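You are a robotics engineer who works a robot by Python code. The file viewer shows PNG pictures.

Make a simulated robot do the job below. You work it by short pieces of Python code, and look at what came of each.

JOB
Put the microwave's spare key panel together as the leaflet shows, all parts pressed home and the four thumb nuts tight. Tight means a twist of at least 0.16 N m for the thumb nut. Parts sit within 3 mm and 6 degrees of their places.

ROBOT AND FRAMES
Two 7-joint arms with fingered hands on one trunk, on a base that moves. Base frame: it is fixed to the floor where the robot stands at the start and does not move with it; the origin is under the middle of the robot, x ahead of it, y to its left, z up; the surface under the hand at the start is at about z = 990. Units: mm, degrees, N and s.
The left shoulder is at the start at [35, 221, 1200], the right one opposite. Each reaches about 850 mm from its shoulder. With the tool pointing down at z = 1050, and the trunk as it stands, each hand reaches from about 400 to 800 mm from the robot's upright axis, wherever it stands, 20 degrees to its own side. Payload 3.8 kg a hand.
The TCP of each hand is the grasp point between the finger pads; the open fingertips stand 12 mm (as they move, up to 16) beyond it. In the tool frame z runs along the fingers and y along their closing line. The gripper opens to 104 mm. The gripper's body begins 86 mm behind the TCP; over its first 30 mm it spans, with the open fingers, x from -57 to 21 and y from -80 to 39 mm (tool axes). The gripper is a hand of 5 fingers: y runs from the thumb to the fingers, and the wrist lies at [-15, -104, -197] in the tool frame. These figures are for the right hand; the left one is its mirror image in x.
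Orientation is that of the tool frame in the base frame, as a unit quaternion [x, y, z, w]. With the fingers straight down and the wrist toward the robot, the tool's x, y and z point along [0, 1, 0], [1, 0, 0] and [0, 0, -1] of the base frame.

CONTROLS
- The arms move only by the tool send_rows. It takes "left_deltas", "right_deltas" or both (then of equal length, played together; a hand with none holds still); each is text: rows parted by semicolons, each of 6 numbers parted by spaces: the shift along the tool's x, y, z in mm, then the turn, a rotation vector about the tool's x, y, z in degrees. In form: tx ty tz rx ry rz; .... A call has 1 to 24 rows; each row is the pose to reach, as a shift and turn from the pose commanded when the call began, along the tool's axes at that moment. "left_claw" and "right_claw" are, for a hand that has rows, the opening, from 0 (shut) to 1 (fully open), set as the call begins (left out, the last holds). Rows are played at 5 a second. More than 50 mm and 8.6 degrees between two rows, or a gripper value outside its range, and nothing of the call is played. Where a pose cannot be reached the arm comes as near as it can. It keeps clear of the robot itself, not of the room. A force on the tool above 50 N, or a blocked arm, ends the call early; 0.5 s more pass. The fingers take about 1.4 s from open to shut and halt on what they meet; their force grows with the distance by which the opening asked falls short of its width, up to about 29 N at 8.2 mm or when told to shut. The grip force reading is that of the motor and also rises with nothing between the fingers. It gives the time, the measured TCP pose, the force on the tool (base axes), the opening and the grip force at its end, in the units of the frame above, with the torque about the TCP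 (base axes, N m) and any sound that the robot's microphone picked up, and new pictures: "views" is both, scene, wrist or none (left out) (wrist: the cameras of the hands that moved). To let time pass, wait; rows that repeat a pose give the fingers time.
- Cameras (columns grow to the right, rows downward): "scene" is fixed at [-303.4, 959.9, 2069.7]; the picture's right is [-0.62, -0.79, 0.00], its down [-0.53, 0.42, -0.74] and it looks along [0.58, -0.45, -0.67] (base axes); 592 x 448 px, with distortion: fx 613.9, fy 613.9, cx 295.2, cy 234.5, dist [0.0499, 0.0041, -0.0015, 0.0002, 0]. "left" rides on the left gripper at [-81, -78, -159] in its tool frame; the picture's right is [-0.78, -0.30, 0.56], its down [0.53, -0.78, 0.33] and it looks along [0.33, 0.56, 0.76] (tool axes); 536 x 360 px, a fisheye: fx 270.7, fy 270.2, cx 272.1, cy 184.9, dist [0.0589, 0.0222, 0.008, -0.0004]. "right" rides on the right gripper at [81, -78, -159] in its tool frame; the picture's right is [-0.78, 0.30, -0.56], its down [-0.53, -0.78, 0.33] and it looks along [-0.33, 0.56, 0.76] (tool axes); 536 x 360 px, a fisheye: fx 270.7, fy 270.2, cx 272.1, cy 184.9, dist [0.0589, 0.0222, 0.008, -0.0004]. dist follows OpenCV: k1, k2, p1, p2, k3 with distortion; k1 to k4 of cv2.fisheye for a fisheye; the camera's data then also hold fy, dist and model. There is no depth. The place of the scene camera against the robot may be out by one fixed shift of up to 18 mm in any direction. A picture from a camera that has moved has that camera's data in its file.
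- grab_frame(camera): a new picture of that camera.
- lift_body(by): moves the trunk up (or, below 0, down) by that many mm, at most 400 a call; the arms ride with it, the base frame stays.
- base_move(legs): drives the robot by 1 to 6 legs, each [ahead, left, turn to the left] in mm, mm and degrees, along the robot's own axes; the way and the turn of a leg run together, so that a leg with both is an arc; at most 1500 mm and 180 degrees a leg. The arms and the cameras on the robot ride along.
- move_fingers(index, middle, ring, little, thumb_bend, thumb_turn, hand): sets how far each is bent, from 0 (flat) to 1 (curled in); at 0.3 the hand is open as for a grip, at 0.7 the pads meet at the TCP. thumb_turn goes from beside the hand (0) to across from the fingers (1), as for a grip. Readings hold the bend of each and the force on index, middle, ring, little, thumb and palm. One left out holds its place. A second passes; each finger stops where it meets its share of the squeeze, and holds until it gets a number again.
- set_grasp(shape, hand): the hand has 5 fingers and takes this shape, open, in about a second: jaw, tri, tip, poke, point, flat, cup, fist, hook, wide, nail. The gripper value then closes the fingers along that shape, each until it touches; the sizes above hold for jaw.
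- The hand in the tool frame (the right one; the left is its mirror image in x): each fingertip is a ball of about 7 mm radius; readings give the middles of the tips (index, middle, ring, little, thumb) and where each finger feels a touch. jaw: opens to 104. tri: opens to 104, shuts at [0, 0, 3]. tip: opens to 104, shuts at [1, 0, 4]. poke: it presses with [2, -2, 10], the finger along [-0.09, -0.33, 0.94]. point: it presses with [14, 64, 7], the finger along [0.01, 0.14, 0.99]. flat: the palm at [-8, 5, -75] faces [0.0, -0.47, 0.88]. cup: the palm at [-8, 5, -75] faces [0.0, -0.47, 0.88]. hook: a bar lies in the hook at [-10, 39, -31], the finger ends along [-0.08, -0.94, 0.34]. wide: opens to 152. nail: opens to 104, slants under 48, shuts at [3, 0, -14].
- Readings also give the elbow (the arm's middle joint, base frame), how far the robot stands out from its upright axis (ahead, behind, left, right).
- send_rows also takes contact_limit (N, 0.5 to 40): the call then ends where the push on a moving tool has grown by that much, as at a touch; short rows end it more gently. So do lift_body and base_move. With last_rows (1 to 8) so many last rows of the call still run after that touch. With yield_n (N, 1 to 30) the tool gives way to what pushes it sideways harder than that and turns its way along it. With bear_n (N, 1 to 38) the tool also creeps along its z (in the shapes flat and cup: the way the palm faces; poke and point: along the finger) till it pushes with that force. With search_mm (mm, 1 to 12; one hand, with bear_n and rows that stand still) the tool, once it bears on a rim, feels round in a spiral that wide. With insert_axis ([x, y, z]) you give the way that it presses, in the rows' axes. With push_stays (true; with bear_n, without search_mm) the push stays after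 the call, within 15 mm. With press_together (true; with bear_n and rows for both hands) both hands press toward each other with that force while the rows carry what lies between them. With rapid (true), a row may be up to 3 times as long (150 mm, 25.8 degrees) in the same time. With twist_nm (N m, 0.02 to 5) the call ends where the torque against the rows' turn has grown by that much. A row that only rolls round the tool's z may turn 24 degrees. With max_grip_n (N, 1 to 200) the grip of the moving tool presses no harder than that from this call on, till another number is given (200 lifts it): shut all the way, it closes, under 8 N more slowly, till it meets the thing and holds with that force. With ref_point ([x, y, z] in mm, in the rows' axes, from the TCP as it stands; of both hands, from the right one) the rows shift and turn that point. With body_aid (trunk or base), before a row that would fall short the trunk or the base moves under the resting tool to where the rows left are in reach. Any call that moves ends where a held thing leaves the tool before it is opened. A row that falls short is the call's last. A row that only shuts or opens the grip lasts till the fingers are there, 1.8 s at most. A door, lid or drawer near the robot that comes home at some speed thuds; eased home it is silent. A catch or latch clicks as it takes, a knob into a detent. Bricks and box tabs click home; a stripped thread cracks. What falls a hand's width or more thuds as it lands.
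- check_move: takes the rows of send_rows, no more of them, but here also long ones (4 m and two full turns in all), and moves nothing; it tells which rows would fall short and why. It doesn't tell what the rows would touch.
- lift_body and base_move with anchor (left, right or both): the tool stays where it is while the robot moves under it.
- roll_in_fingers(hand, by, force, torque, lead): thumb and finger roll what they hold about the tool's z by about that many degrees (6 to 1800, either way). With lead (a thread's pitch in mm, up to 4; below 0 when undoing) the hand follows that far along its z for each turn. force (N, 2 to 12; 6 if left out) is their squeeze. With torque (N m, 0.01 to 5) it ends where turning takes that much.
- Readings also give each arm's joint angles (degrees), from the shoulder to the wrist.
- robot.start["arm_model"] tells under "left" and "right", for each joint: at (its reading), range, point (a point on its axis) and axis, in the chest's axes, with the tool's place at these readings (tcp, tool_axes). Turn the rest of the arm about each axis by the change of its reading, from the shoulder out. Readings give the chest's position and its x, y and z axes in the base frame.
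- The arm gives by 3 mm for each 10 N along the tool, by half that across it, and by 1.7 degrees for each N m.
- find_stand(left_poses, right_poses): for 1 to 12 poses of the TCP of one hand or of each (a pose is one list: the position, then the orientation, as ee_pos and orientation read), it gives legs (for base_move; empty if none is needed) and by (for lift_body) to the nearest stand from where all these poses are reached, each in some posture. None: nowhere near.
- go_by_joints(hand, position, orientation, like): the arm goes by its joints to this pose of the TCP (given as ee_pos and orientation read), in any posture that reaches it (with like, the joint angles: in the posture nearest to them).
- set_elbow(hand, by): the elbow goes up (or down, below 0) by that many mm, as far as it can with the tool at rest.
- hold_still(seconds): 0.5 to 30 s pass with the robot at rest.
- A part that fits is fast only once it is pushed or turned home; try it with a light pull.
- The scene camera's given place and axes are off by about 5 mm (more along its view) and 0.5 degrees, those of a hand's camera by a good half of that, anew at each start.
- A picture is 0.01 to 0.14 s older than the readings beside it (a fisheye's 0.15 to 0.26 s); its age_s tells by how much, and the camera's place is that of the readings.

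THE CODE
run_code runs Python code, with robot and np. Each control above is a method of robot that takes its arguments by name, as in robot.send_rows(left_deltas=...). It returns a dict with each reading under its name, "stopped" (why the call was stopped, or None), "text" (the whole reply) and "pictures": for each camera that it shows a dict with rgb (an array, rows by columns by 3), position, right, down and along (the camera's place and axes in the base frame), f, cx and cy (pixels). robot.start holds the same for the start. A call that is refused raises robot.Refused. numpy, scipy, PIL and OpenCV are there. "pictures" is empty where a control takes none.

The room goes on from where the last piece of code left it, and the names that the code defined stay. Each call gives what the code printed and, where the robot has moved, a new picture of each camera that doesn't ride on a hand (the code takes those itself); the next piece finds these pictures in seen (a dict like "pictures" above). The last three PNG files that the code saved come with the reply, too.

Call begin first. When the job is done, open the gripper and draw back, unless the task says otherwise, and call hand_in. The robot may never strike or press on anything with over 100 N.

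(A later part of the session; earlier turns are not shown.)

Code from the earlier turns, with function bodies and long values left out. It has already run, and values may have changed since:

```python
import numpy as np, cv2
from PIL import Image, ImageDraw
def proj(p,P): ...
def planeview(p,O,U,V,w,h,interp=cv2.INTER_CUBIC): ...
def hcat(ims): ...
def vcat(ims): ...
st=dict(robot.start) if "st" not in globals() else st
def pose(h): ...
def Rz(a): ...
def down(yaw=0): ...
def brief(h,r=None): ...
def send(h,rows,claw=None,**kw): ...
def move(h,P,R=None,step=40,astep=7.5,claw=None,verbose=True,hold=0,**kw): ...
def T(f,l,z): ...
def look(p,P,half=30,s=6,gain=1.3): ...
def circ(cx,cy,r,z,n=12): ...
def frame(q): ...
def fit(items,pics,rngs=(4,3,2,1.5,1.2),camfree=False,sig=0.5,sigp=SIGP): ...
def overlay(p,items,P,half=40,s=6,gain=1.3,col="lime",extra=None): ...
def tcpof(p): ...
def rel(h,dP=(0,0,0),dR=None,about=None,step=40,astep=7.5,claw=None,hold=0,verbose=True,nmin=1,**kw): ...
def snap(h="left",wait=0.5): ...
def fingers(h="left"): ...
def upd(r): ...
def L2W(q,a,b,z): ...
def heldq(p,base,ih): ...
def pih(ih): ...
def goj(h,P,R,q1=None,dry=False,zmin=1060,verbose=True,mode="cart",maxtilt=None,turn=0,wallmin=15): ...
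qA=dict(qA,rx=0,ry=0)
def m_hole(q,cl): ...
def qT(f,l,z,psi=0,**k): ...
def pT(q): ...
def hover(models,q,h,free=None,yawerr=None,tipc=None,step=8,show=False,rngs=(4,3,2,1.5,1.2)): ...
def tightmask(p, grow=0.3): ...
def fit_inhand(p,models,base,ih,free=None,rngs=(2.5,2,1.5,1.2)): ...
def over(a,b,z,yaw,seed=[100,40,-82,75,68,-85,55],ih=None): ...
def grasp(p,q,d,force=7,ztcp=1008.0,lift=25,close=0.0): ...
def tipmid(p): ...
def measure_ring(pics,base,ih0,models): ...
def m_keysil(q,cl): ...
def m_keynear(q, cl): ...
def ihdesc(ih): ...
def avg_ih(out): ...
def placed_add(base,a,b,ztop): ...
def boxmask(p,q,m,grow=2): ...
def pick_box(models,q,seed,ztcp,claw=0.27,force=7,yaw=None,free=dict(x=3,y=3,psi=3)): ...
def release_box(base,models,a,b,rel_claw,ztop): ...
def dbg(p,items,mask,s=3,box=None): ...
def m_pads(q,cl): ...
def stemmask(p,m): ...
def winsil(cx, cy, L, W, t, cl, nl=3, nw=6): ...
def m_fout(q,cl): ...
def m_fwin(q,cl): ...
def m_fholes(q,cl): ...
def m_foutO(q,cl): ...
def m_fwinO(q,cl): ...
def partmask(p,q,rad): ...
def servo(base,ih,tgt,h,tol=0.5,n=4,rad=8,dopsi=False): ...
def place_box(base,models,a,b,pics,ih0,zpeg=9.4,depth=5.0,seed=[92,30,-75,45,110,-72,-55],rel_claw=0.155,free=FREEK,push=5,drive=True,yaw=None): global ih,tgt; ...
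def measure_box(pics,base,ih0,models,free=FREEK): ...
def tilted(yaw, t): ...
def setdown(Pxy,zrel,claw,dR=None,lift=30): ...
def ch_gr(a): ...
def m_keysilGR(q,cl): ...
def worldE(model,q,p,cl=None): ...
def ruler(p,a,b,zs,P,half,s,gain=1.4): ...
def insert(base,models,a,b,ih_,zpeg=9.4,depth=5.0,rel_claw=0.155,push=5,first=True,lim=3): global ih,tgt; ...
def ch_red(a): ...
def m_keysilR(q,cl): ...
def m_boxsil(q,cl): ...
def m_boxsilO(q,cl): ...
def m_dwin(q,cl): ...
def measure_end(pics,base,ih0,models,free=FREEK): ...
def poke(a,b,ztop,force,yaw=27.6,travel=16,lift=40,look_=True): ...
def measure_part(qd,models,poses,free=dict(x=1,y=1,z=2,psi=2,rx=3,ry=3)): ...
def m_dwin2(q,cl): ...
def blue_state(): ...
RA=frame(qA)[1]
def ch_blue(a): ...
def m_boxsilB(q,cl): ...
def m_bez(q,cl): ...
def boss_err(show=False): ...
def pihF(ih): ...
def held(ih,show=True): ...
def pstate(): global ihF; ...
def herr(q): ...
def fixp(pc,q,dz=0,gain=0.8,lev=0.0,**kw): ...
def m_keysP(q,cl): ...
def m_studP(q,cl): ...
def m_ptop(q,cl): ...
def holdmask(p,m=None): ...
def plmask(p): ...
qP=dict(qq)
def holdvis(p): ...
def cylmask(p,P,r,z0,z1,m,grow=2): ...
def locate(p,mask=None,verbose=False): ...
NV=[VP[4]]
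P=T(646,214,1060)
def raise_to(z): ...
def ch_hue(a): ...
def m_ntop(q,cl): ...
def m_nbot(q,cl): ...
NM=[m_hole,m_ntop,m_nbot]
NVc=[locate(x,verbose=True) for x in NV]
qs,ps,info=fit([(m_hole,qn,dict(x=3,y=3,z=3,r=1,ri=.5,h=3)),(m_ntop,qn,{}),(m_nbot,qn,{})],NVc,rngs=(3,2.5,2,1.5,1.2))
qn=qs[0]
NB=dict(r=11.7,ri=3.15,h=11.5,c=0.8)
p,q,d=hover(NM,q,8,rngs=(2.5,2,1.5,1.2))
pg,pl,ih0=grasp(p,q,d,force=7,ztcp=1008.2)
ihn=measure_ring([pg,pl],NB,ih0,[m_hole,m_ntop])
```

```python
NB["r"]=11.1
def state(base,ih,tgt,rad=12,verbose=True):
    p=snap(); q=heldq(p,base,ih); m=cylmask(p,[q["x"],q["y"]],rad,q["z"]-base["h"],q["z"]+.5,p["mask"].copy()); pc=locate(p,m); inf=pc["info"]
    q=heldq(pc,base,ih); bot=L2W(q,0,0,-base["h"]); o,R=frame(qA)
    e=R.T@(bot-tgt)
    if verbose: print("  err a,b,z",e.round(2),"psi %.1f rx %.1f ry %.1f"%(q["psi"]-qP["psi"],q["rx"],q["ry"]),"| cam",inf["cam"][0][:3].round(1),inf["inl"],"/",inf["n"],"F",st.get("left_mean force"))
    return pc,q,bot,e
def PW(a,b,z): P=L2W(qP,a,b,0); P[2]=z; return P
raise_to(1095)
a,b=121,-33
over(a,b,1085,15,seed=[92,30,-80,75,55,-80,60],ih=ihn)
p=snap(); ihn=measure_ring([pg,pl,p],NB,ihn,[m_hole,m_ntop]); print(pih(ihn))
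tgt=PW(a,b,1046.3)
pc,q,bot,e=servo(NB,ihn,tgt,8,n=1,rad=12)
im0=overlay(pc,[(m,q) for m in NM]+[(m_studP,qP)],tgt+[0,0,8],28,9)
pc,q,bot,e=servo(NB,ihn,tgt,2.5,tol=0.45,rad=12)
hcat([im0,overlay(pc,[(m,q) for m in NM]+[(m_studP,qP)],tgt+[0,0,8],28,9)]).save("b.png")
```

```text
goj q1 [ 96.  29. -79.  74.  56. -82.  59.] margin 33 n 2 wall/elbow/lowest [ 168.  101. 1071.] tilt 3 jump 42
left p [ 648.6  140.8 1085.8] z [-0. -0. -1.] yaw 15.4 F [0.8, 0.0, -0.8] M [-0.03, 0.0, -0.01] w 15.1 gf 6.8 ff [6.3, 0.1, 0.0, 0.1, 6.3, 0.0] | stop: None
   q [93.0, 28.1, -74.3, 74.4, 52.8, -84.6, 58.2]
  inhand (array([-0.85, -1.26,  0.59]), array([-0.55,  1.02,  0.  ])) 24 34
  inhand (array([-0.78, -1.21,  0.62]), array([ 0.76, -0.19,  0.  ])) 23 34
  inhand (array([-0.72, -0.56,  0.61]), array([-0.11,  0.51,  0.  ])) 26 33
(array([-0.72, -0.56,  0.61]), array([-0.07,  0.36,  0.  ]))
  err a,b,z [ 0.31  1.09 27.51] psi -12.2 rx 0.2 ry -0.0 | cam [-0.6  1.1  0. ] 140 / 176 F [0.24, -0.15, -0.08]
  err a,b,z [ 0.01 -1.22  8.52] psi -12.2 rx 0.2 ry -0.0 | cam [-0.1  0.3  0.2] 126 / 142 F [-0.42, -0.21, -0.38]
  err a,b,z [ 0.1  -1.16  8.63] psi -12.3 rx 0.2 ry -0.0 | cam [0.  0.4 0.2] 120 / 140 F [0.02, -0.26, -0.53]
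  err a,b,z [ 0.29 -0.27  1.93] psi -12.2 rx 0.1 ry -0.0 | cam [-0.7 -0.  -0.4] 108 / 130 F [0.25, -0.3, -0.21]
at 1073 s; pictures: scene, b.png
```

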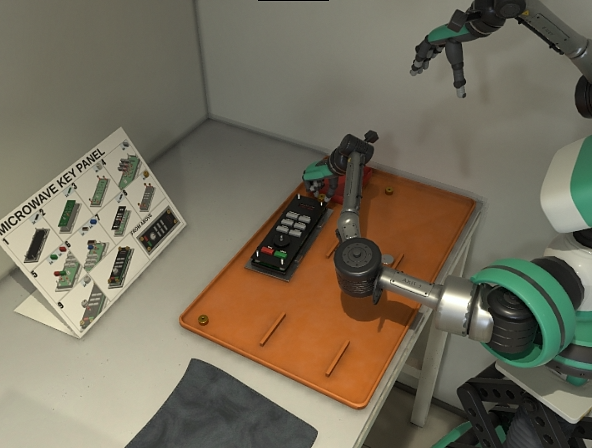

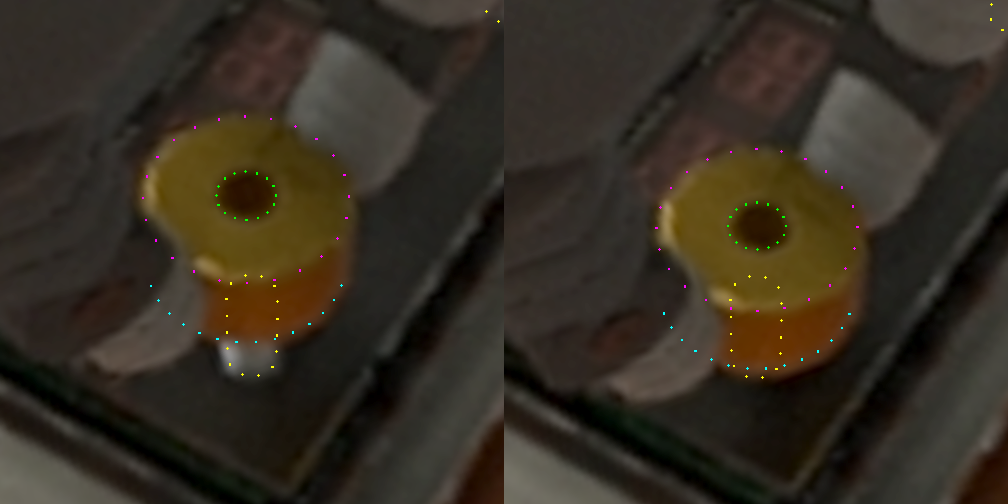

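```python
fingers(); print(st["left_bend"])
p=snap()
def rawcrop(p,half=45,s=6):
    c=proj(p,tcpof(p)[0][None])[0]; im=Image.fromarray((255*(p["rgb"]/255.)**(1/1.5)).astype(np.uint8)).crop((int(c[0]-half),int(c[1]-half),int(c[0]+half),int(c[1]+half))); return im.resize((im.width*s,im.height*s),Image.BICUBIC)
hcat([rawcrop(pl),rawcrop(p)]).save("b.png"); print(pl["tips"],p["tips"])
```

```text
w 15.2 ff [6.8, 0.0, 0.0, 0.1, 6.7, 0.0] tips [[-1.5, 16.7, 3.8], [7.9, -1.8, -58.2], [-0.1, -16.8, 2.6]] touch [[-1.0, 10.9, 4.8], None, None, None, [0.6, -11.2, 3.1]] meanF [0.25, -0.3, -0.21]
[0.62, 1.0, 1.0, 1.0, 0.63, 1.0]
[[ -0.2  15.3   4. ]
 [  7.9  -1.8 -58.2]
 [ 24.9  -4.1 -66.4]
 [ 37.7  -5.3 -71.6]
 [ -0.3 -18.    3.3]] [[ -1.5  16.7   3.8]
 [  7.9  -1.8 -58.2]
 [ 24.9  -4.1 -66.4]
 [ 37.7  -5.3 -71.6]
 [ -0.1 -16.8   2.6]]
at 1073 s; pictures: scene, b.png
```

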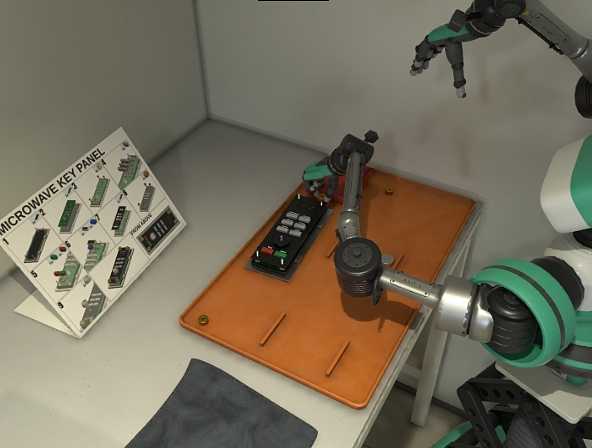

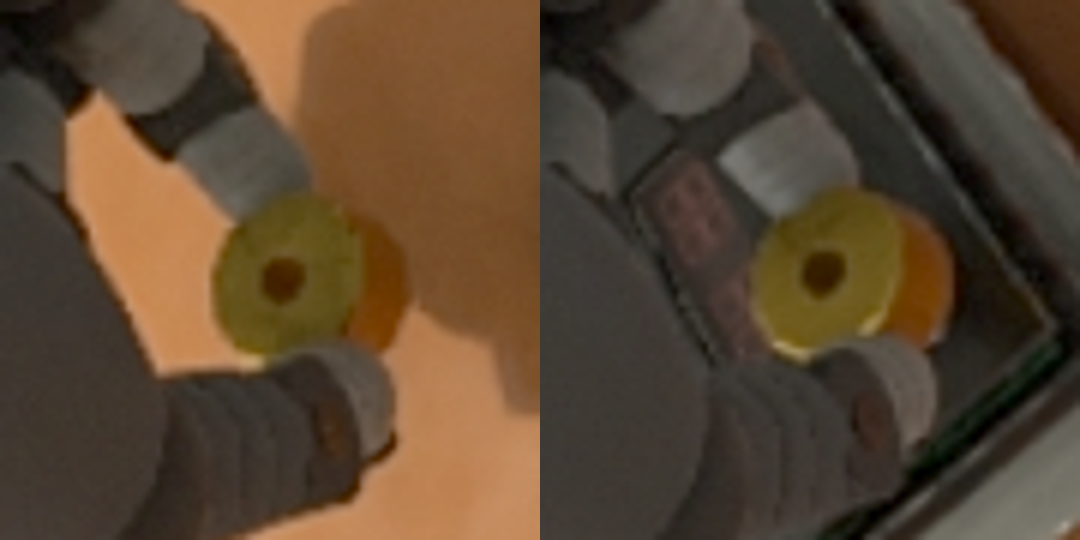

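```python
def refit_nut(p,ih):
    q,ih1,info=fit_inhand(p,[m_hole,m_ntop],dict(NB,r=11.5),ih,free=dict(x=2,y=2,r=.6),rngs=(2.5,2,1.5,1.2)); print("  inhand",pih(ih1),"r %.2f"%q["r"],info["inl"],info["n"]); return ih1
ihn=refit_nut(p,ihn)
pc,q,bot,e=servo(NB,ihn,tgt,2.0,tol=0.45,rad=12); ihn=refit_nut(pc,ihn)
im0=overlay(pc,[(m,heldq(pc,NB,ihn)) for m in NM]+[(m_studP,qP)],tgt+[0,0,8],28,9)
r=rel("left",[0,0,-10],step=0.6,contact_limit=2.5,verbose=False); pc,q,bot,e=state(NB,ihn,tgt); fingers(); refit_nut(pc,ihn)
hcat([im0,overlay(pc,[(m,q) for m in NM]+[(m_studP,qP)],tgt+[0,0,8],28,9)]).save("b.png")
```

```text
inhand (array([-1.05, -0.41,  0.61]), array([-0.07,  0.36,  0.  ])) r 11.49 27 30
  err a,b,z [ 0.57 -0.11  1.88] psi -12.2 rx 0.2 ry -0.0 | cam [-0.7  0.1 -0.5] 107 / 130 F [0.25, 0.15, -0.31]
  err a,b,z [0.21 1.06 1.04] psi -12.3 rx 0.3 ry 0.0 | cam [ 0.2  0.3 -0.6] 109 / 132 F [-0.38, 0.14, -0.78]
  err a,b,z [0.24 0.99 1.11] psi -12.3 rx 0.3 ry 0.0 | cam [ 0.1  0.2 -0.6] 111 / 131 F [-0.14, 0.32, -0.42]
  err a,b,z [-0.34  0.01  1.88] psi -12.3 rx 0.1 ry -0.0 | cam [-0.4  0.2  0.4] 114 / 128 F [-0.2, 0.14, -0.19]
  inhand (array([-1.06, -0.42,  0.61]), array([-0.07,  0.36,  0.  ])) r 11.43 28 32
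  err a,b,z [-0.71  0.07 -9.13] psi -12.3 rx 0.1 ry -0.1 | cam [-0.2 -0.  -0.1] 95 / 108 F [0.08, -0.11, -1.3]
   w 15.6 ff [6.7, 0.1, 0.0, 0.0, 6.5, 0.0] tips [[-1.5, 16.7, 3.8], [7.9, -1.8, -58.2], [-1.7, -17.4, 2.9]] touch [[-0.2, 10.6, 4.5], None, None, None, [-1.4, -11.3, 3.1]] meanF [0.08, -0.11, -1.3]
  inhand (array([-1.46, -0.66,  0.61]), array([-0.07,  0.36,  0.  ])) r 12.00 24 30
at 1081 s; pictures: scene, b.png
```

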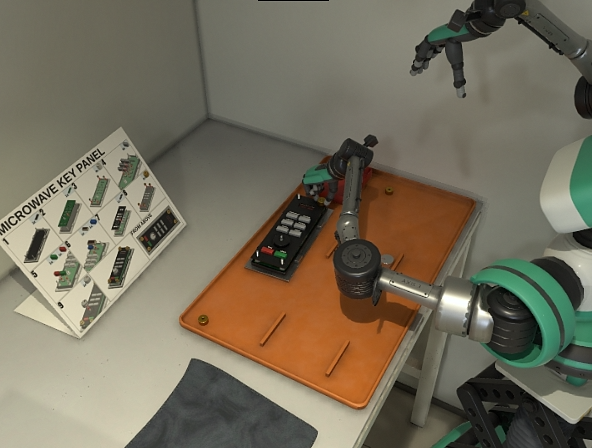

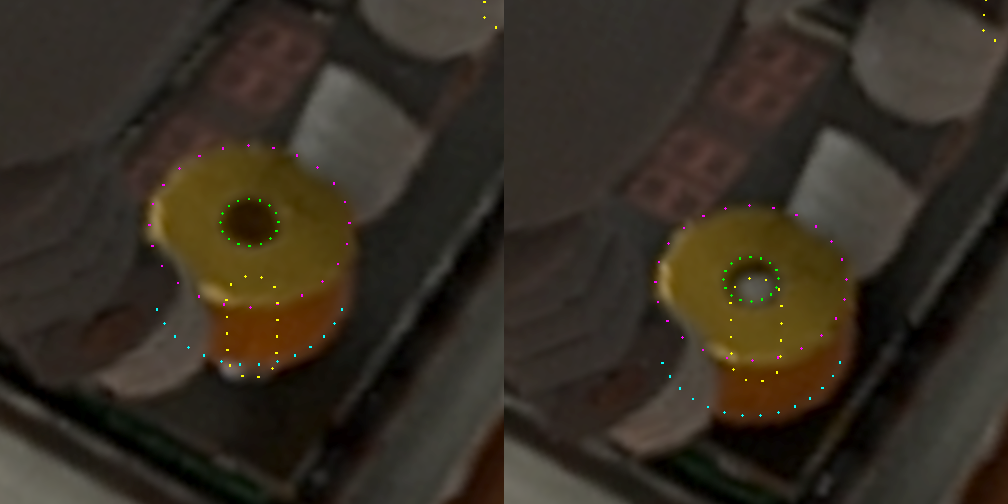

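```python
r=rel("left",[0,0,-4],step=0.4,contact_limit=2.5,verbose=False); pc,q,bot,e=state(NB,ihn,tgt); fingers(); refit_nut(pc,ihn); print(bot)
hcat([overlay(pc,[(m,q) for m in NM]+[(m_studP,qP)],tgt+[0,0,0],28,9),look(pc,tgt,28,9,gain=2)]).save("b.png")
```

```text
left p [ 648.8  142.5 1047.7] z [ 0. -0. -1.] yaw 15.4 F [1.4, 1.6, 0.2] M [0.04, -0.03, 0.03] w 17.7 gf 6.8 ff [7.9, 0.0, 0.1, 0.0, 7.4, 0.1] | stop: stopped in row 9 (left hand): the force on the tool changed by as much as was asked; the commanded pose now lies on the row's line, as far along as the tool got
  err a,b,z [-0.6   0.72 -9.93] psi -12.3 rx 0.1 ry -0.1 | cam [ 0.6  0.3 -0.2] 94 / 113 F [0.86, 0.27, 0.61]
   w 18.0 ff [7.9, 0.0, 0.0, 0.0, 6.7, 0.0] tips [[-1.0, 14.9, 3.5], [7.9, -1.8, -58.2], [-0.7, -16.9, 2.7]] touch [[-1.5, 10.9, 4.7], None, None, None, [0.4, -11.7, 3.2]] meanF [0.86, 0.27, 0.61]
  inhand (array([-1.15, -0.86,  0.61]), array([-0.07,  0.36,  0.  ])) r 11.74 25 32
[ 648.66  141.21 1036.37]
at 1083 s; pictures: scene, b.png
```

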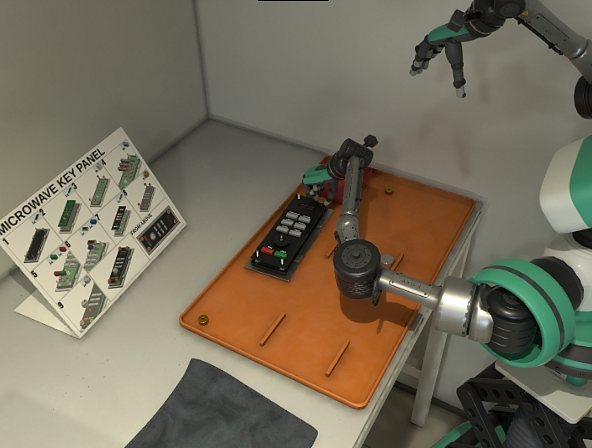

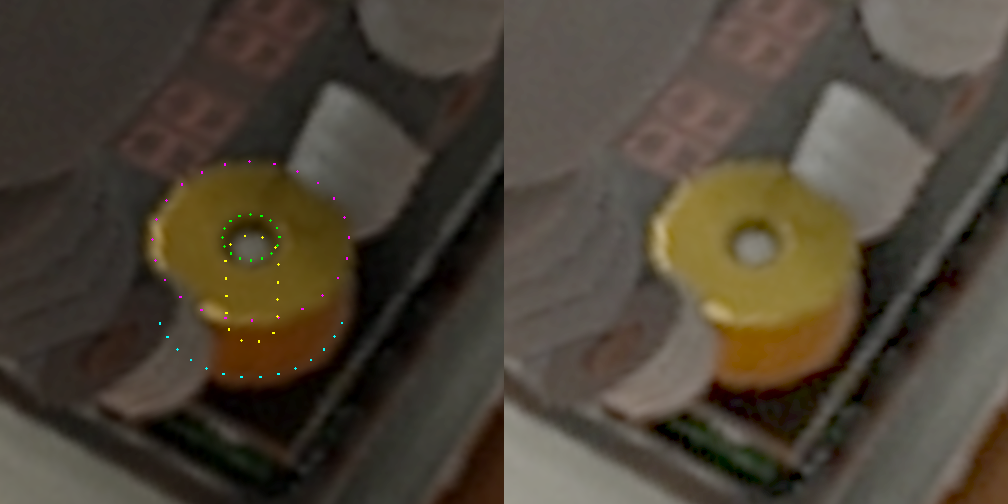

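```python
r=rel("left",[0.3,0,-2.5],step=0.3,contact_limit=3,verbose=False); pc,q,bot,e=state(NB,ihn,tgt); fingers(); refit_nut(pc,ihn); print(bot)
im0=look(pc,tgt,28,9,gain=2)
```

```text
left p [ 648.3  142.  1047.4] z [ 0. -0. -1.] yaw 15.4 F [2.4, 2.0, 2.1] M [0.03, -0.03, 0.01] w 18.0 gf 6.7 ff [8.6, 0.0, 0.0, 0.0, 6.6, 0.0] | stop: stopped in row 5 (left hand): the force on the tool changed by as much as was asked; the commanded pose now lies on the row's line, as far along as the tool got
  err a,b,z [ -0.37   0.16 -10.21] psi -12.2 rx 0.1 ry -0.1 | cam [ 0.2  0.2 -0. ] 86 / 104 F [2.06, 2.28, 1.9]
   w 18.0 ff [8.7, 0.1, 0.0, 0.1, 6.6, 0.0] tips [[-1.0, 14.9, 3.5], [7.9, -1.8, -58.2], [-0.6, -17.3, 2.8]] touch [[-1.6, 10.9, 4.3], None, None, None, [0.1, -11.7, 3.2]] meanF [2.06, 2.28, 1.9]
  inhand (array([-1.  , -0.6 ,  0.61]), array([-0.07,  0.36,  0.  ])) r 11.37 27 34
[ 648.27  140.74 1036.09]
at 1086 s; pictures: scene
```

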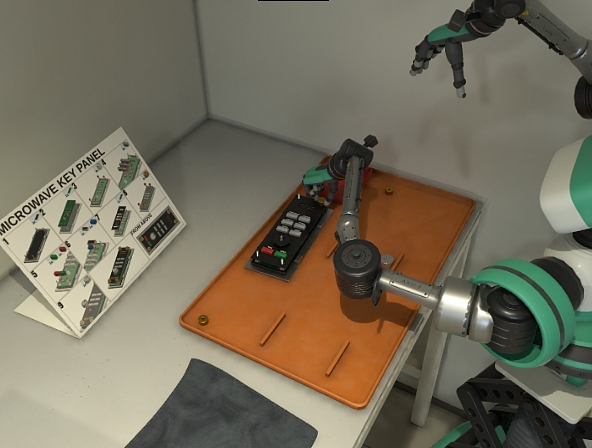

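```python
rel("left",[0.4,0.4,0],verbose=False); p=snap(); fingers()
r=robot.roll_in_fingers(hand="left",by=360,force=6,torque=0.2,lead=1.0); upd(r); print(r["text"][:1500])
p=snap(); pc=locate(p,cylmask(p,tgt,12,1032,1049,p["mask"].copy()))
def nutfit(pc,a,b,z0,show=True):
    P=PW(a,b,z0); q=dict(NB,r=11.5,x=P[0],y=P[1],z=z0,psi=0,rx=0,ry=0)
    qs,_,info=fit([(m_ntop,q,dict(z=3,r=.5,x=.1,y=.1))],[dict(pc,mask=tightmask(pc))],rngs=(3,2,1.5,1.2)); q=qs[0]
    if show: print("  nut top %.2f r %.2f"%(q["z"],q["r"]),info["inl"],info["n"],"tcp",(RA.T@(tcpof(pc)[0]-PW(a,b,0))).round(2))
    return q
q=nutfit(pc,a,b,1047); fingers()
hcat([im0,look(pc,tgt,28,9,gain=2),overlay(pc,[(m_ntop,q)],tgt,28,9)]).save("b.png")
```

```text
w 18.1 ff [9.0, 0.1, 0.0, 0.0, 6.1, 0.0] tips [[-1.2, 16.3, 3.8], [7.9, -1.8, -58.2], [-0.5, -17.7, 2.0]] touch [[-1.4, 11.4, 3.8], None, None, None, [-0.9, -11.6, 2.4]] meanF [2.58, 1.48, 1.88]
time_s: 1108.9
left_ee_pos: [646.9, 140.8, 1047.0]
left_orientation: [0.61, 0.792, -0.002, 0.001]
left_contact_force: [0.5, -0.9, -0.2]
left_moment: [0.01, -0.01, -0.01]
left_gripper_width: 27.3
left_gripper_force: 0.1
left_shape: tip
left_bend: [0.59, 0.96, 0.98, 0.99, 0.59, 1.0]
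left_finger forces: [0.1, 0.0, 0.1, 0.0, 0.0, 0.0]
left_fingertips: [[-1.4, 21.5, 3.8], [7.9, -2.9, -51.2], [25.6, -5.8, -58.7], [36.2, -6.6, -64.9], [0.2, -20.7, 3.9]]
left_joint angles: [90.2, 29.8, -76.7, 76.7, 51.6, -81.0, 60.4]
left_elbow: [294.7, 344.4, 1191.8]
right_ee_pos: [389.8, 71.0, 1473.9]
right_orientation: [0.706, 0.708, 0.0, -0.001]
right_contact_force: [-0.6, -0.7, -0.5]
right_moment: [-0.02, 0.02, 0.0]
right_gripper_width: 103.7
right_gripper_force: 0.1
right_shape: jaw
right_bend: [0.3, 0.3, 0.3, 0.3, 0.3, 0.97]
right_finger forces: [0.1, 0.0, 0.0, 0.0, 0.0, 0.0]
right_fingertips: [[5.5, 57.9, 3.3], [-10.7, 59.2, 4.1], [-27.6, 59.8, -0.5], [-43.2, 57.0, -19.2], [0.8, -59.3, 2.1]]
right_joint angles: [156.1, -5.1, -90.2, 42.4, -71.4, 106.1, -129.9]
right_elbow: [166.7, -163.9, 1456.5]
trunk travel left (down, up): [-280.0, 176.0]
robot x, y, heading: [-4.8, 2.7, 0.2]
stands out: [700.0, 335.0, 416.0, 318.0]
chest position: [-10.6, -0.4, 1209.6]
chest axes: [[0.9966, 0.0018, -0.083], [-0.0018, 1.0, -0.0001], [0.083, 0.0002, 0.9966]]
fingers rolled: 358.0
strokes: 11
  nut top 1047.82 r 12.11 15 22 tcp [  -1.91    0.44 1047.07]
   w 27.2 ff [0.1, 0.0, 0.0, 0.1, 0.0, 0.1] tips [[-0.6, 20.5, 4.5], [9.0, -3.1, -48.6], [0.2, -20.7, 3.9]] touch None meanF [0.04, 0.03, 0.33]
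at 1109 s; pictures: scene, b.png
```

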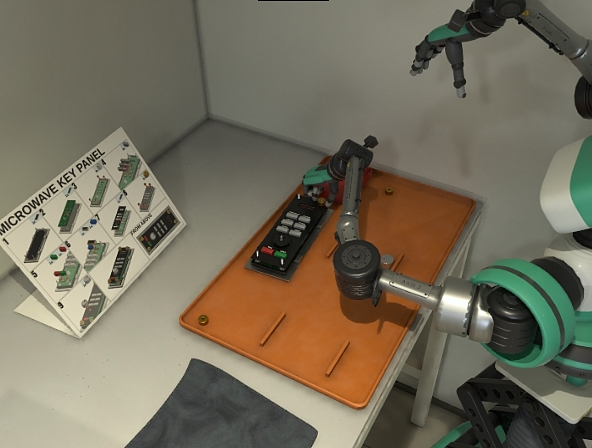

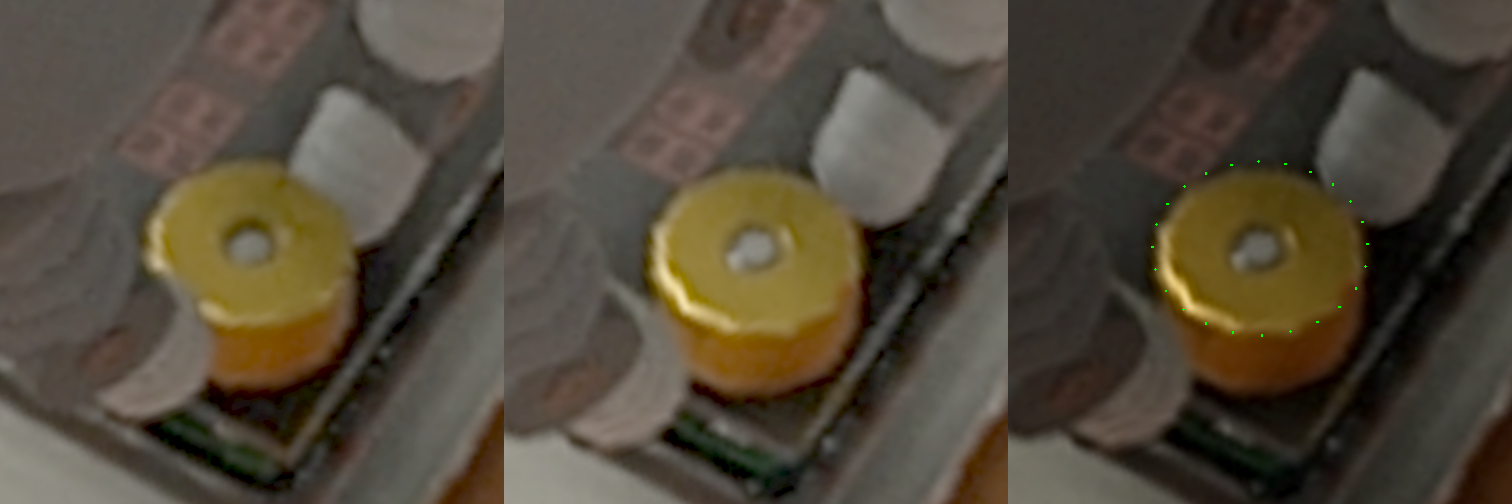

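```python
def roll(by,force=6,torque=0.2,lead=1.0):
    kw=dict(hand="left",by=by,force=force)
    if torque: kw["torque"]=torque
    if lead: kw["lead"]=lead
    r=robot.roll_in_fingers(**kw); upd(r)
    L=r["text"].split("\n"); i=[k for k,l in enumerate(L) if l.startswith("chest axes")][0]
    print("roll:",L[i+1:],"| stopped:",r["stopped"],"| pos",r["left_ee_pos"],"yaw %.1f"%np.degrees(np.arctan2(*pose("left")[1][[1,0],1])),"t",r["time_s"]); return r
def nutlook(a,b):
    P=PW(a,b,1046.3); p=snap(); pc=locate(p,cylmask(p,P,12,1032,1049,p["mask"].copy())); q=nutfit(pc,a,b,1046); return pc,q,look(pc,P,22,9,gain=2)
ims=[look(pc,tgt,22,9,gain=2)]
rel("left",RA@[1.1,-0.2,0],verbose=False)
for k in range(2):
    r=roll(360); pc,q,im=nutlook(a,b); ims.append(im)
    if r["fingers rolled"]<340: break
hcat(ims).save("b.png")
```

```text
roll: ['fingers rolled: 359.0', 'strokes: 11'] | stopped: None | pos [649.4, 140.5, 1045.4] yaw 14.8 t 1135.0
  nut top 1046.13 r 12.10 18 22 tcp [  -0.52    0.46 1045.51]
roll: ['fingers rolled: 359.0', 'strokes: 14'] | stopped: None | pos [649.3, 140.6, 1045.8] yaw 14.8 t 1165.8
  nut top 1044.61 r 12.19 19 24 tcp [   0.17   -0.23 1046.75]
at 1166 s; pictures: scene, b.png
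```

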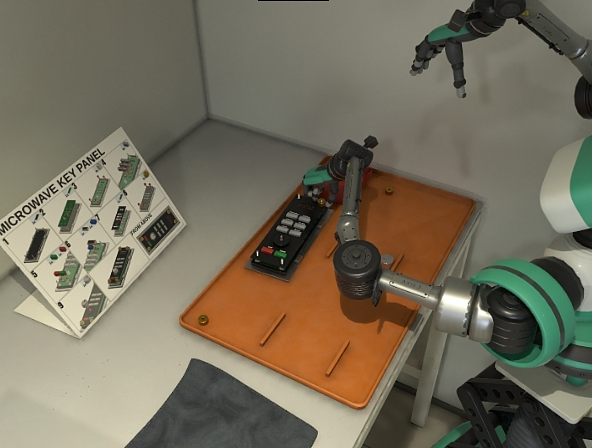

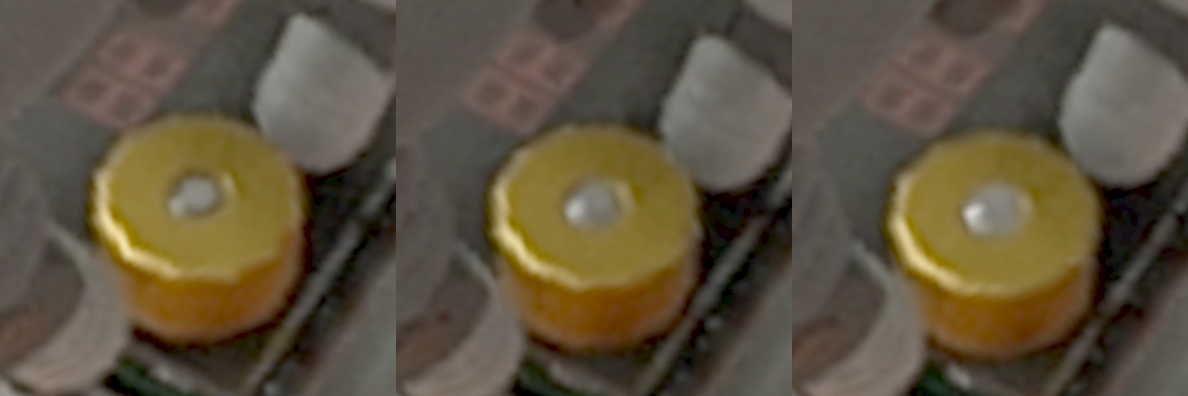

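```python
r=roll(360,torque=0.21); pc,q,im=nutlook(a,b); fingers()
hcat([ims[-1],im]).save("b.png")
```

```text
roll: ['fingers rolled: 354.0', 'strokes: 14', 'stopped: it turns too hard, or the strokes slip, at about 0.16 N m'] | stopped: it turns too hard, or the strokes slip, at about 0.16 N m | pos [648.4, 142.0, 1055.3] yaw 35.0 t 1241.2
  nut top 1044.94 r 12.26 14 21 tcp [  -2.34    0.39 1054.78]
   w 38.7 ff [0.1, 0.0, 0.0, 0.0, 0.0, 0.1] tips [[0.2, 28.2, 4.5], [9.3, -3.1, -47.7], [0.0, -27.5, 3.0]] touch None meanF [0.02, -0.09, -0.1]
at 1242 s; pictures: scene, b.png
```

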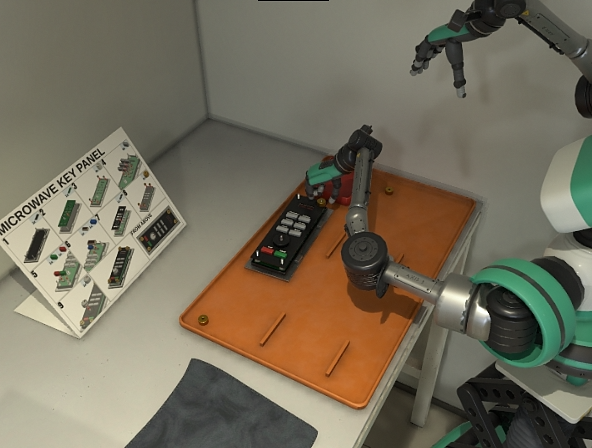

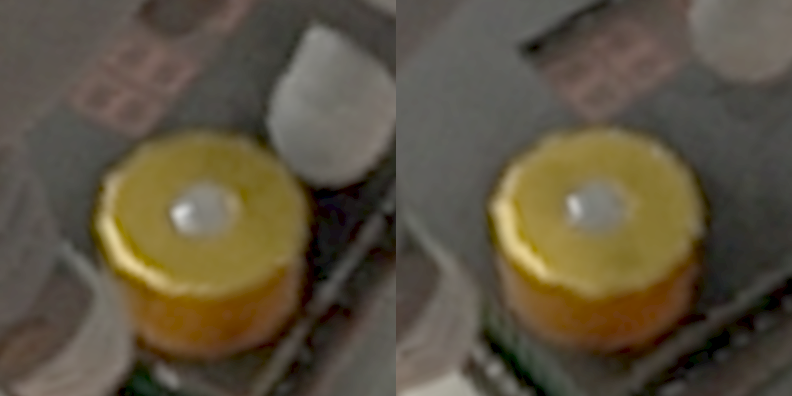

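```python
TC=np.array([-0.4,-0.3,0.])
def nutloc(a,b):
    P=PW(a,b,1046.3); p=snap(); return locate(p,cylmask(p,P,12,1032,1047,p["mask"].copy()))
def centre(a,b,ztcp,tol=0.5,n=3,tc=None):
    tc=TC if tc is None else tc
    for k in range(n+1):
        pc=nutloc(a,b); Pc,Rc=tcpof(pc); d=PW(a,b,ztcp)-(Pc+Rc@tc)
        print("  off",(-RA.T@d).round(2),"F",st.get("left_mean force"),"ff",st["left_finger forces"])
        if (np.hypot(*d[:2])<tol and abs(d[2])<0.7) or k==n: break
        if np.linalg.norm(d)<3: d*=0.65
        r=rel("left",d,step=1.5,contact_limit=2.5,verbose=False)
        if r["stopped"]: pc=nutloc(a,b); break
    return pc
def moment(n=6):
    M=[];F=[]
    for k in range(n):
        r=robot.hold_still(seconds=0.5); upd(r); M.append(r["left_moment"]); F.append(r["left_mean force"] if "left_mean force" in r else r["left_contact_force"])
    return np.mean(M,0),np.mean(F,0),np.array(M)[:,2]
send("left",[[0]*6],claw=0.30)
pc=centre(a,b,1045.3)
print(moment())
send("left",[[0]*6]*2,claw=0.0,max_grip_n=12); fingers()
send("left",[[0]*6]*2,claw=0.0,max_grip_n=24); fingers(); print(moment()); fingers()
pc=nutloc(a,b); hcat([look(pc,PW(a,b,1044),25,9,gain=2),rawcrop(pc,37,6)]).save("b.png")
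```

```text
off [-1.99  0.05  9.5 ] F [0.22, 0.34, -0.14] ff [0.1, 0.1, 0.0, 0.0, 0.1, 0.0]
  off [-0.05  0.85 -0.13] F [-0.03, 0.16, 0.24] ff [0.0, 0.0, 0.1, 0.1, 0.1, 0.0]
  off [-0.11 -0.06 -0.46] F [-0.23, -0.17, 0.24] ff [0.1, 0.1, 0.0, 0.1, 0.0, 0.0]
(array([ 0.01, -0.01,  0.  ]), array([-0.02, -0.  , -0.1 ]), array([ 0.02, -0.01,  0.01,  0.  ,  0.  , -0.01]))
   w 20.4 ff [10.3, 0.0, 0.0, 0.1, 11.1, 0.0] tips [[-0.1, 17.1, 3.7], [9.7, -3.4, -49.8], [0.1, -15.4, 2.7]] touch [[0.4, 12.6, 3.1], None, None, None, [0.1, -10.1, 3.3]] meanF [-0.23, -0.42, 0.35]
   w 18.2 ff [21.7, 0.0, 0.1, 0.1, 22.5, 0.0] tips [[-0.3, 15.6, 2.8], [7.9, -3.1, -58.1], [0.1, -15.4, 2.7]] touch [[-0.5, 12.1, 3.4], None, None, None, [0.1, -10.9, 3.0]] meanF [0.3, -1.26, -0.11]
(array([-0.01, -0.01, -0.02]), array([ 0.35, -1.82,  0.09]), array([-0.02, -0.04, -0.03, -0.01, -0.01, -0.03]))
   w 17.5 ff [21.8, 0.0, 0.0, 0.1, 22.6, 0.1] tips [[-0.3, 15.6, 2.8], [8.3, -1.8, -59.4], [0.1, -15.4, 2.7]] touch [[0.0, 11.7, 3.1], None, None, None, [0.6, -10.4, 3.3]] meanF [0.41, -1.61, -0.02]
at 1256 s; pictures: scene, b.png
```

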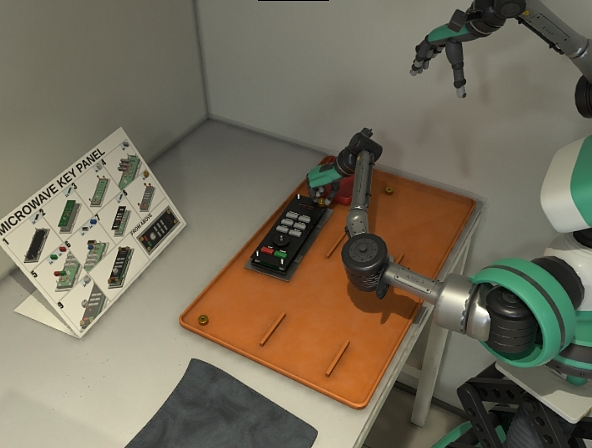

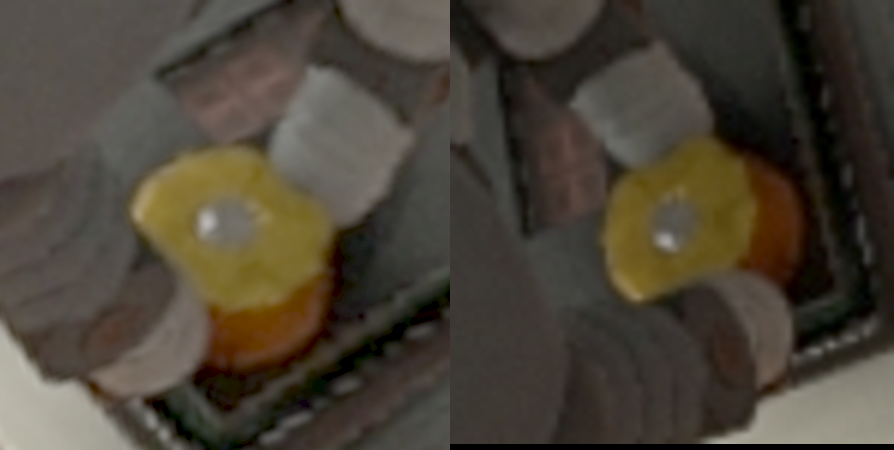

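```python
def turn(deg,tc=None):
    tc=TC if tc is None else tc
    return send("left",[[0,0,0,0,0,deg]],ref_point=[float(tc[0]),float(tc[1]),0.])
def yawnow(): return np.degrees(np.arctan2(*pose("left")[1][[1,0],1]))
def tighten(a,b,target=0.24,stepd=3,nmax=12,ims=None):
    tot=0; log=[]
    for k in range(nmax):
        r=turn(stepd); tot+=stepd; M,F,ms=moment(4); log.append(M[2])
        print("  %2d deg Mz %.3f"%(tot,M[2]),ms,"F",F.round(1),"ff",[st["left_finger forces"][i] for i in (0,1,4)],"tips",[st["left_fingertips"][i] for i in (0,4)],"w",st["left_gripper_width"])
        if ims is not None: ims.append(look(nutloc(a,b),PW(a,b,1044),18,7,gain=1.6))
        if M[2]>=target or r["stopped"] or np.linalg.norm(F)>12: break
        if len(log)>3 and log[-1]<max(log)-0.05: break
    return log
ims=[look(pc,PW(a,b,1044),18,7,gain=1.6)]
log=tighten(a,b,nmax=7,ims=ims)
vcat([hcat(ims[i:i+4]) for i in range(0,len(ims),4)]).save("b.png")
```

```text
3 deg Mz 0.033 [0.01 0.02 0.06 0.04] F [-1.  -0.2  0.1] ff [21.0, 0.1, 21.9] tips [[-0.3, 15.6, 2.8], [0.1, -15.4, 2.7]] w 17.5
   6 deg Mz 0.058 [0.08 0.08 0.03 0.04] F [-1.4  0.1 -0.2] ff [20.8, 0.0, 22.0] tips [[-0.3, 15.6, 2.8], [0.8, -15.0, 2.8]] w 17.0
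   9 deg Mz 0.105 [0.13 0.09 0.06 0.14] F [-2.9  0.6 -0.1] ff [20.7, 0.2, 23.3] tips [[-0.3, 15.6, 2.8], [-0.8, -15.5, 3.1]] w 17.0
  12 deg Mz 0.085 [0.09 0.07 0.11 0.07] F [-1.9 -0.2 -0. ] ff [21.4, 0.0, 23.1] tips [[-0.2, 16.2, 3.6], [-0.8, -15.5, 3.1]] w 16.8
  15 deg Mz 0.100 [0.12 0.08 0.11 0.09] F [-3.6  0.6  0.1] ff [20.3, 0.0, 23.4] tips [[-0.2, 16.2, 3.6], [1.5, -15.2, 2.7]] w 16.7
  18 deg Mz 0.100 [0.12 0.15 0.09 0.04] F [-2.9  1.3  0.1] ff [20.4, 0.0, 22.7] tips [[0.1, 15.9, 3.4], [-0.3, -15.0, 3.0]] w 16.9
  21 deg Mz 0.122 [0.14 0.12 0.14 0.09] F [-2.6  2.1  0.1] ff [20.3, 0.1, 22.6] tips [[0.1, 15.9, 3.4], [-0.3, -15.0, 3.0]] w 16.9
at 1278 s; pictures: scene, b.png
```

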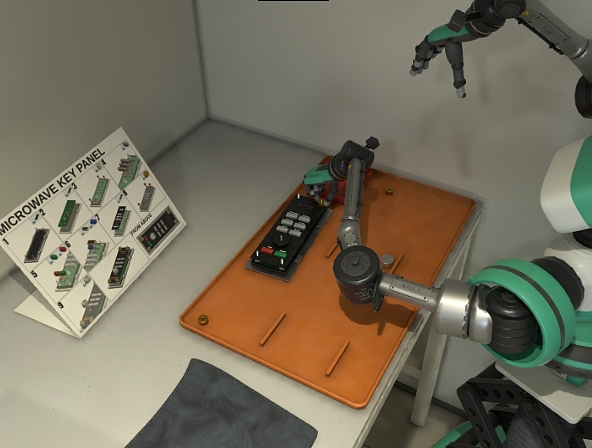

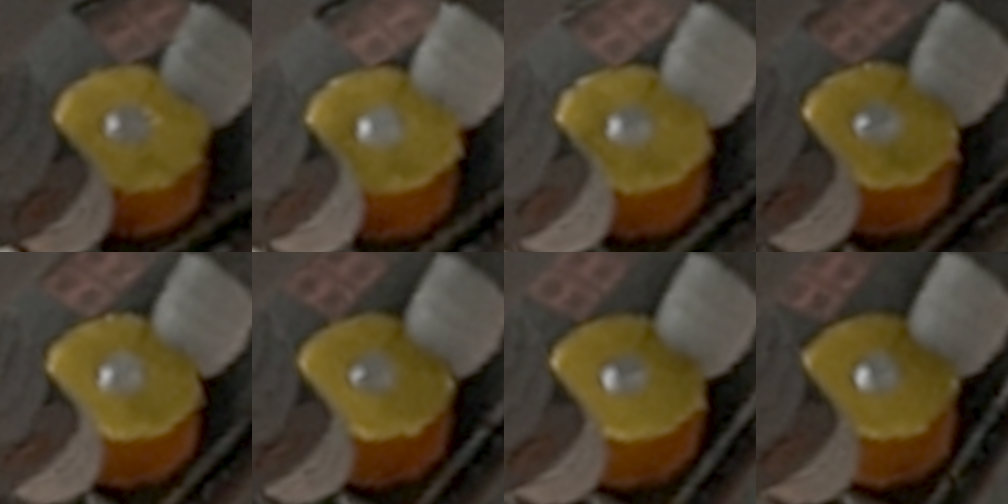

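```python
def nuttop(pc,a,b,z=1044.0,half=15,s=9):
    n=int(2*half*s); A=planeview(pc,PW(a-half,b+half,z),RA[:,0]/s,-RA[:,1]/s,n,n).astype(float)
    A=np.clip((A-30)*2.2,0,255); return Image.fromarray(A.astype(np.uint8))
def tighten(a,b,target=0.24,stepd=3,nmax=12,ims=None,nm=6):
    tot=0; log=[]
    for k in range(nmax):
        r=turn(stepd); tot+=stepd; M,F,ms=moment(nm); log.append(M[2])
        print("  %2d deg Mz %.3f +-%.3f"%(tot,M[2],ms.std()/np.sqrt(nm-1)),"F",F.round(1),"ff",[st["left_finger forces"][i] for i in (0,1,4)],"tips",[st["left_fingertips"][i] for i in (0,4)],"w",st["left_gripper_width"])
        if ims is not None: ims.append(nuttop(nutloc(a,b),a,b))
        if M[2]>=target or r["stopped"] or np.linalg.norm(F)>12: break
        if len(log)>3 and log[-1]<max(log)-0.05: break
    return log
ims=[nuttop(nutloc(a,b),a,b)]
rel("left",[-0.4,0.3,0],verbose=False)
log=tighten(a,b,stepd=5,nmax=7,ims=ims); print(yawnow())
vcat([hcat(ims[i:i+4]) for i in range(0,len(ims),4)]).save("b.png")
```

```text
5 deg Mz 0.117 +-0.014 F [-1.5  2.7  0. ] ff [21.1, 0.1, 22.3] tips [[0.1, 15.9, 3.4], [0.4, -15.6, 4.0]] w 16.9
  10 deg Mz 0.132 +-0.014 F [-1.3  1.   0.1] ff [21.2, 0.1, 22.7] tips [[0.1, 15.9, 3.4], [0.4, -15.6, 4.0]] w 16.9
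  15 deg Mz 0.172 +-0.013 F [-1.9  2.5 -0.1] ff [21.0, 0.0, 22.8] tips [[0.1, 15.9, 3.4], [1.0, -15.1, 3.5]] w 16.5
  20 deg Mz 0.030 +-0.027 F [-1.4 -3.1 -0. ] ff [21.6, 0.0, 22.4] tips [[-0.2, 15.1, 3.3], [1.8, -15.2, 3.4]] w 15.8
-6.734905578291215
at 1295 s; pictures: scene, b.png
```

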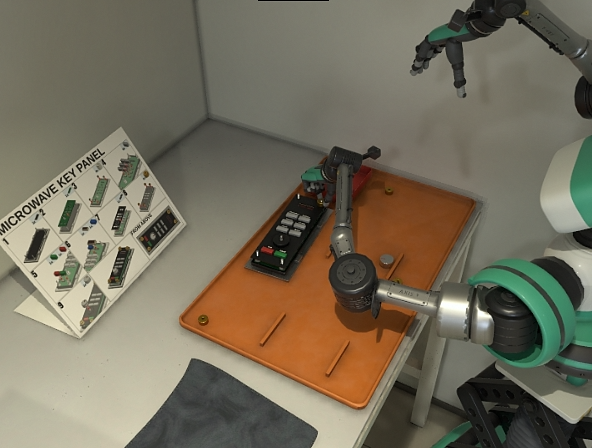

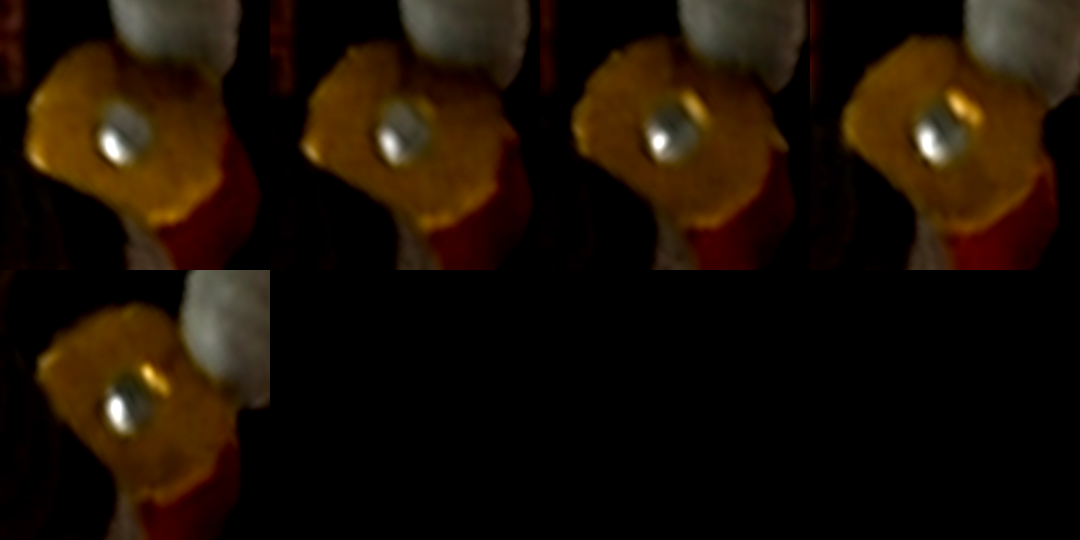

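```python
send("left",[[0]*6]*2,claw=0.30); fingers()
rel("left",[0,0,1.5],verbose=False)
rel("left",[0,0,0],Rz(30-yawnow()),verbose=False)
pc=centre(a,b,1045.0,tc=np.array([0,0.3,0.]))
ims=[nuttop(pc,a,b)]
send("left",[[0]*6]*2,claw=0.0,max_grip_n=12); fingers()
send("left",[[0]*6]*3,claw=0.0,max_grip_n=200); fingers(); print(moment()); fingers(); brief("left")
TC=np.array([0,0.3,0.])
log=tighten(a,b,stepd=4,nmax=10,ims=ims,nm=4); print(yawnow())
vcat([hcat(ims[i:i+4]) for i in range(0,len(ims),4)]).save("b.png")
```

```text
w 32.8 ff [0.1, 0.0, 0.0, 0.0, 0.1, 0.0] tips [[0.1, 22.8, 4.2], [7.7, -3.8, -47.4], [-0.1, -24.6, 2.7]] touch None meanF [-0.16, -1.04, -0.53]
  off [-0.76  0.57  2.11] F [0.26, 0.43, -0.01] ff [0.0, 0.1, 0.0, 0.1, 0.0, 0.1]
  off [0.8  0.03 0.15] F [-0.05, 0.1, -0.17] ff [0.1, 0.1, 0.0, 0.1, 0.0, 0.0]
  off [-0.78  0.1   0.67] F [0.11, 0.16, -0.28] ff [0.0, 0.0, 0.0, 0.1, 0.1, 0.1]
  off [-0.73  0.1   1.  ] F [0.09, 0.28, -0.1] ff [0.0, 0.2, 0.0, 0.0, 0.0, 0.0]
   w 20.5 ff [10.4, 0.0, 0.0, 0.1, 10.4, 0.0] tips [[0.3, 17.5, 2.6], [8.2, -3.3, -50.0], [0.8, -16.5, 2.8]] touch [[0.4, 12.3, 2.1], None, None, None, [0.1, -11.3, 2.7]] meanF [0.14, 0.02, -0.22]
   w 16.4 ff [24.6, 0.0, 0.1, 0.0, 26.1, 0.1] tips [[-0.9, 16.3, 3.9], [7.6, -2.1, -58.6], [-1.2, -13.8, 3.1]] touch [[-0.1, 12.7, 4.0], None, None, None, [0.1, -10.0, 3.7]] meanF [-0.41, -0.84, 0.06]
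(array([0.02, 0.01, 0.05]), array([-1.74, -0.34, -0.07]), array([0.03, 0.04, 0.06, 0.07, 0.03, 0.07]))
   w 16.4 ff [24.6, 0.1, 0.0, 0.0, 26.2, 0.0] tips [[-0.9, 16.3, 3.9], [8.6, -2.6, -58.9], [-1.2, -13.8, 3.1]] touch [[0.0, 12.1, 3.5], None, None, None, [0.4, -10.5, 3.2]] meanF [-1.48, -0.38, -0.55]
left p [ 649.3  140.7 1044.8] z [ 0.01  0.01 -1.  ] yaw 30.2 F [-2.8, -0.8, -0.7] M [0.02, -0.01, 0.07] w 16.4 gf 28.7 ff [24.6, 0.1, 0.0, 0.0, 26.2, 0.0] | stop: None
   4 deg Mz 0.083 +-0.007 F [-3.   1.5 -0. ] ff [24.0, 0.0, 26.0] tips [[-0.9, 16.3, 3.9], [-1.2, -13.8, 3.1]] w 16.2
   8 deg Mz 0.062 +-0.008 F [-0.8  0.6  0. ] ff [26.9, 0.0, 27.4] tips [[0.1, 16.6, 4.2], [-1.2, -13.8, 3.1]] w 16.2
  12 deg Mz 0.122 +-0.013 F [-1.6  0.9 -0.1] ff [25.9, 0.1, 27.2] tips [[-0.1, 16.2, 4.4], [0.2, -15.3, 2.6]] w 15.8
  16 deg Mz 0.180 +-0.011 F [-1.7  0.2  0.3] ff [25.9, 0.0, 27.7] tips [[-1.4, 15.9, 4.4], [0.0, -15.1, 3.1]] w 15.8
  20 deg Mz 0.195 +-0.019 F [-1.4 -0.6  0.1] ff [26.0, 0.0, 27.8] tips [[-1.4, 15.9, 4.4], [0.0, -15.3, 3.4]] w 15.9
  24 deg Mz 0.038 +-0.014 F [-0.4 -5.2  0. ] ff [26.3, 0.1, 27.3] tips [[-0.7, 14.4, 2.7], [2.4, -15.7, 2.3]] w 15.6
5.834639551217606
at 1328 s; pictures: scene, b.png
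```

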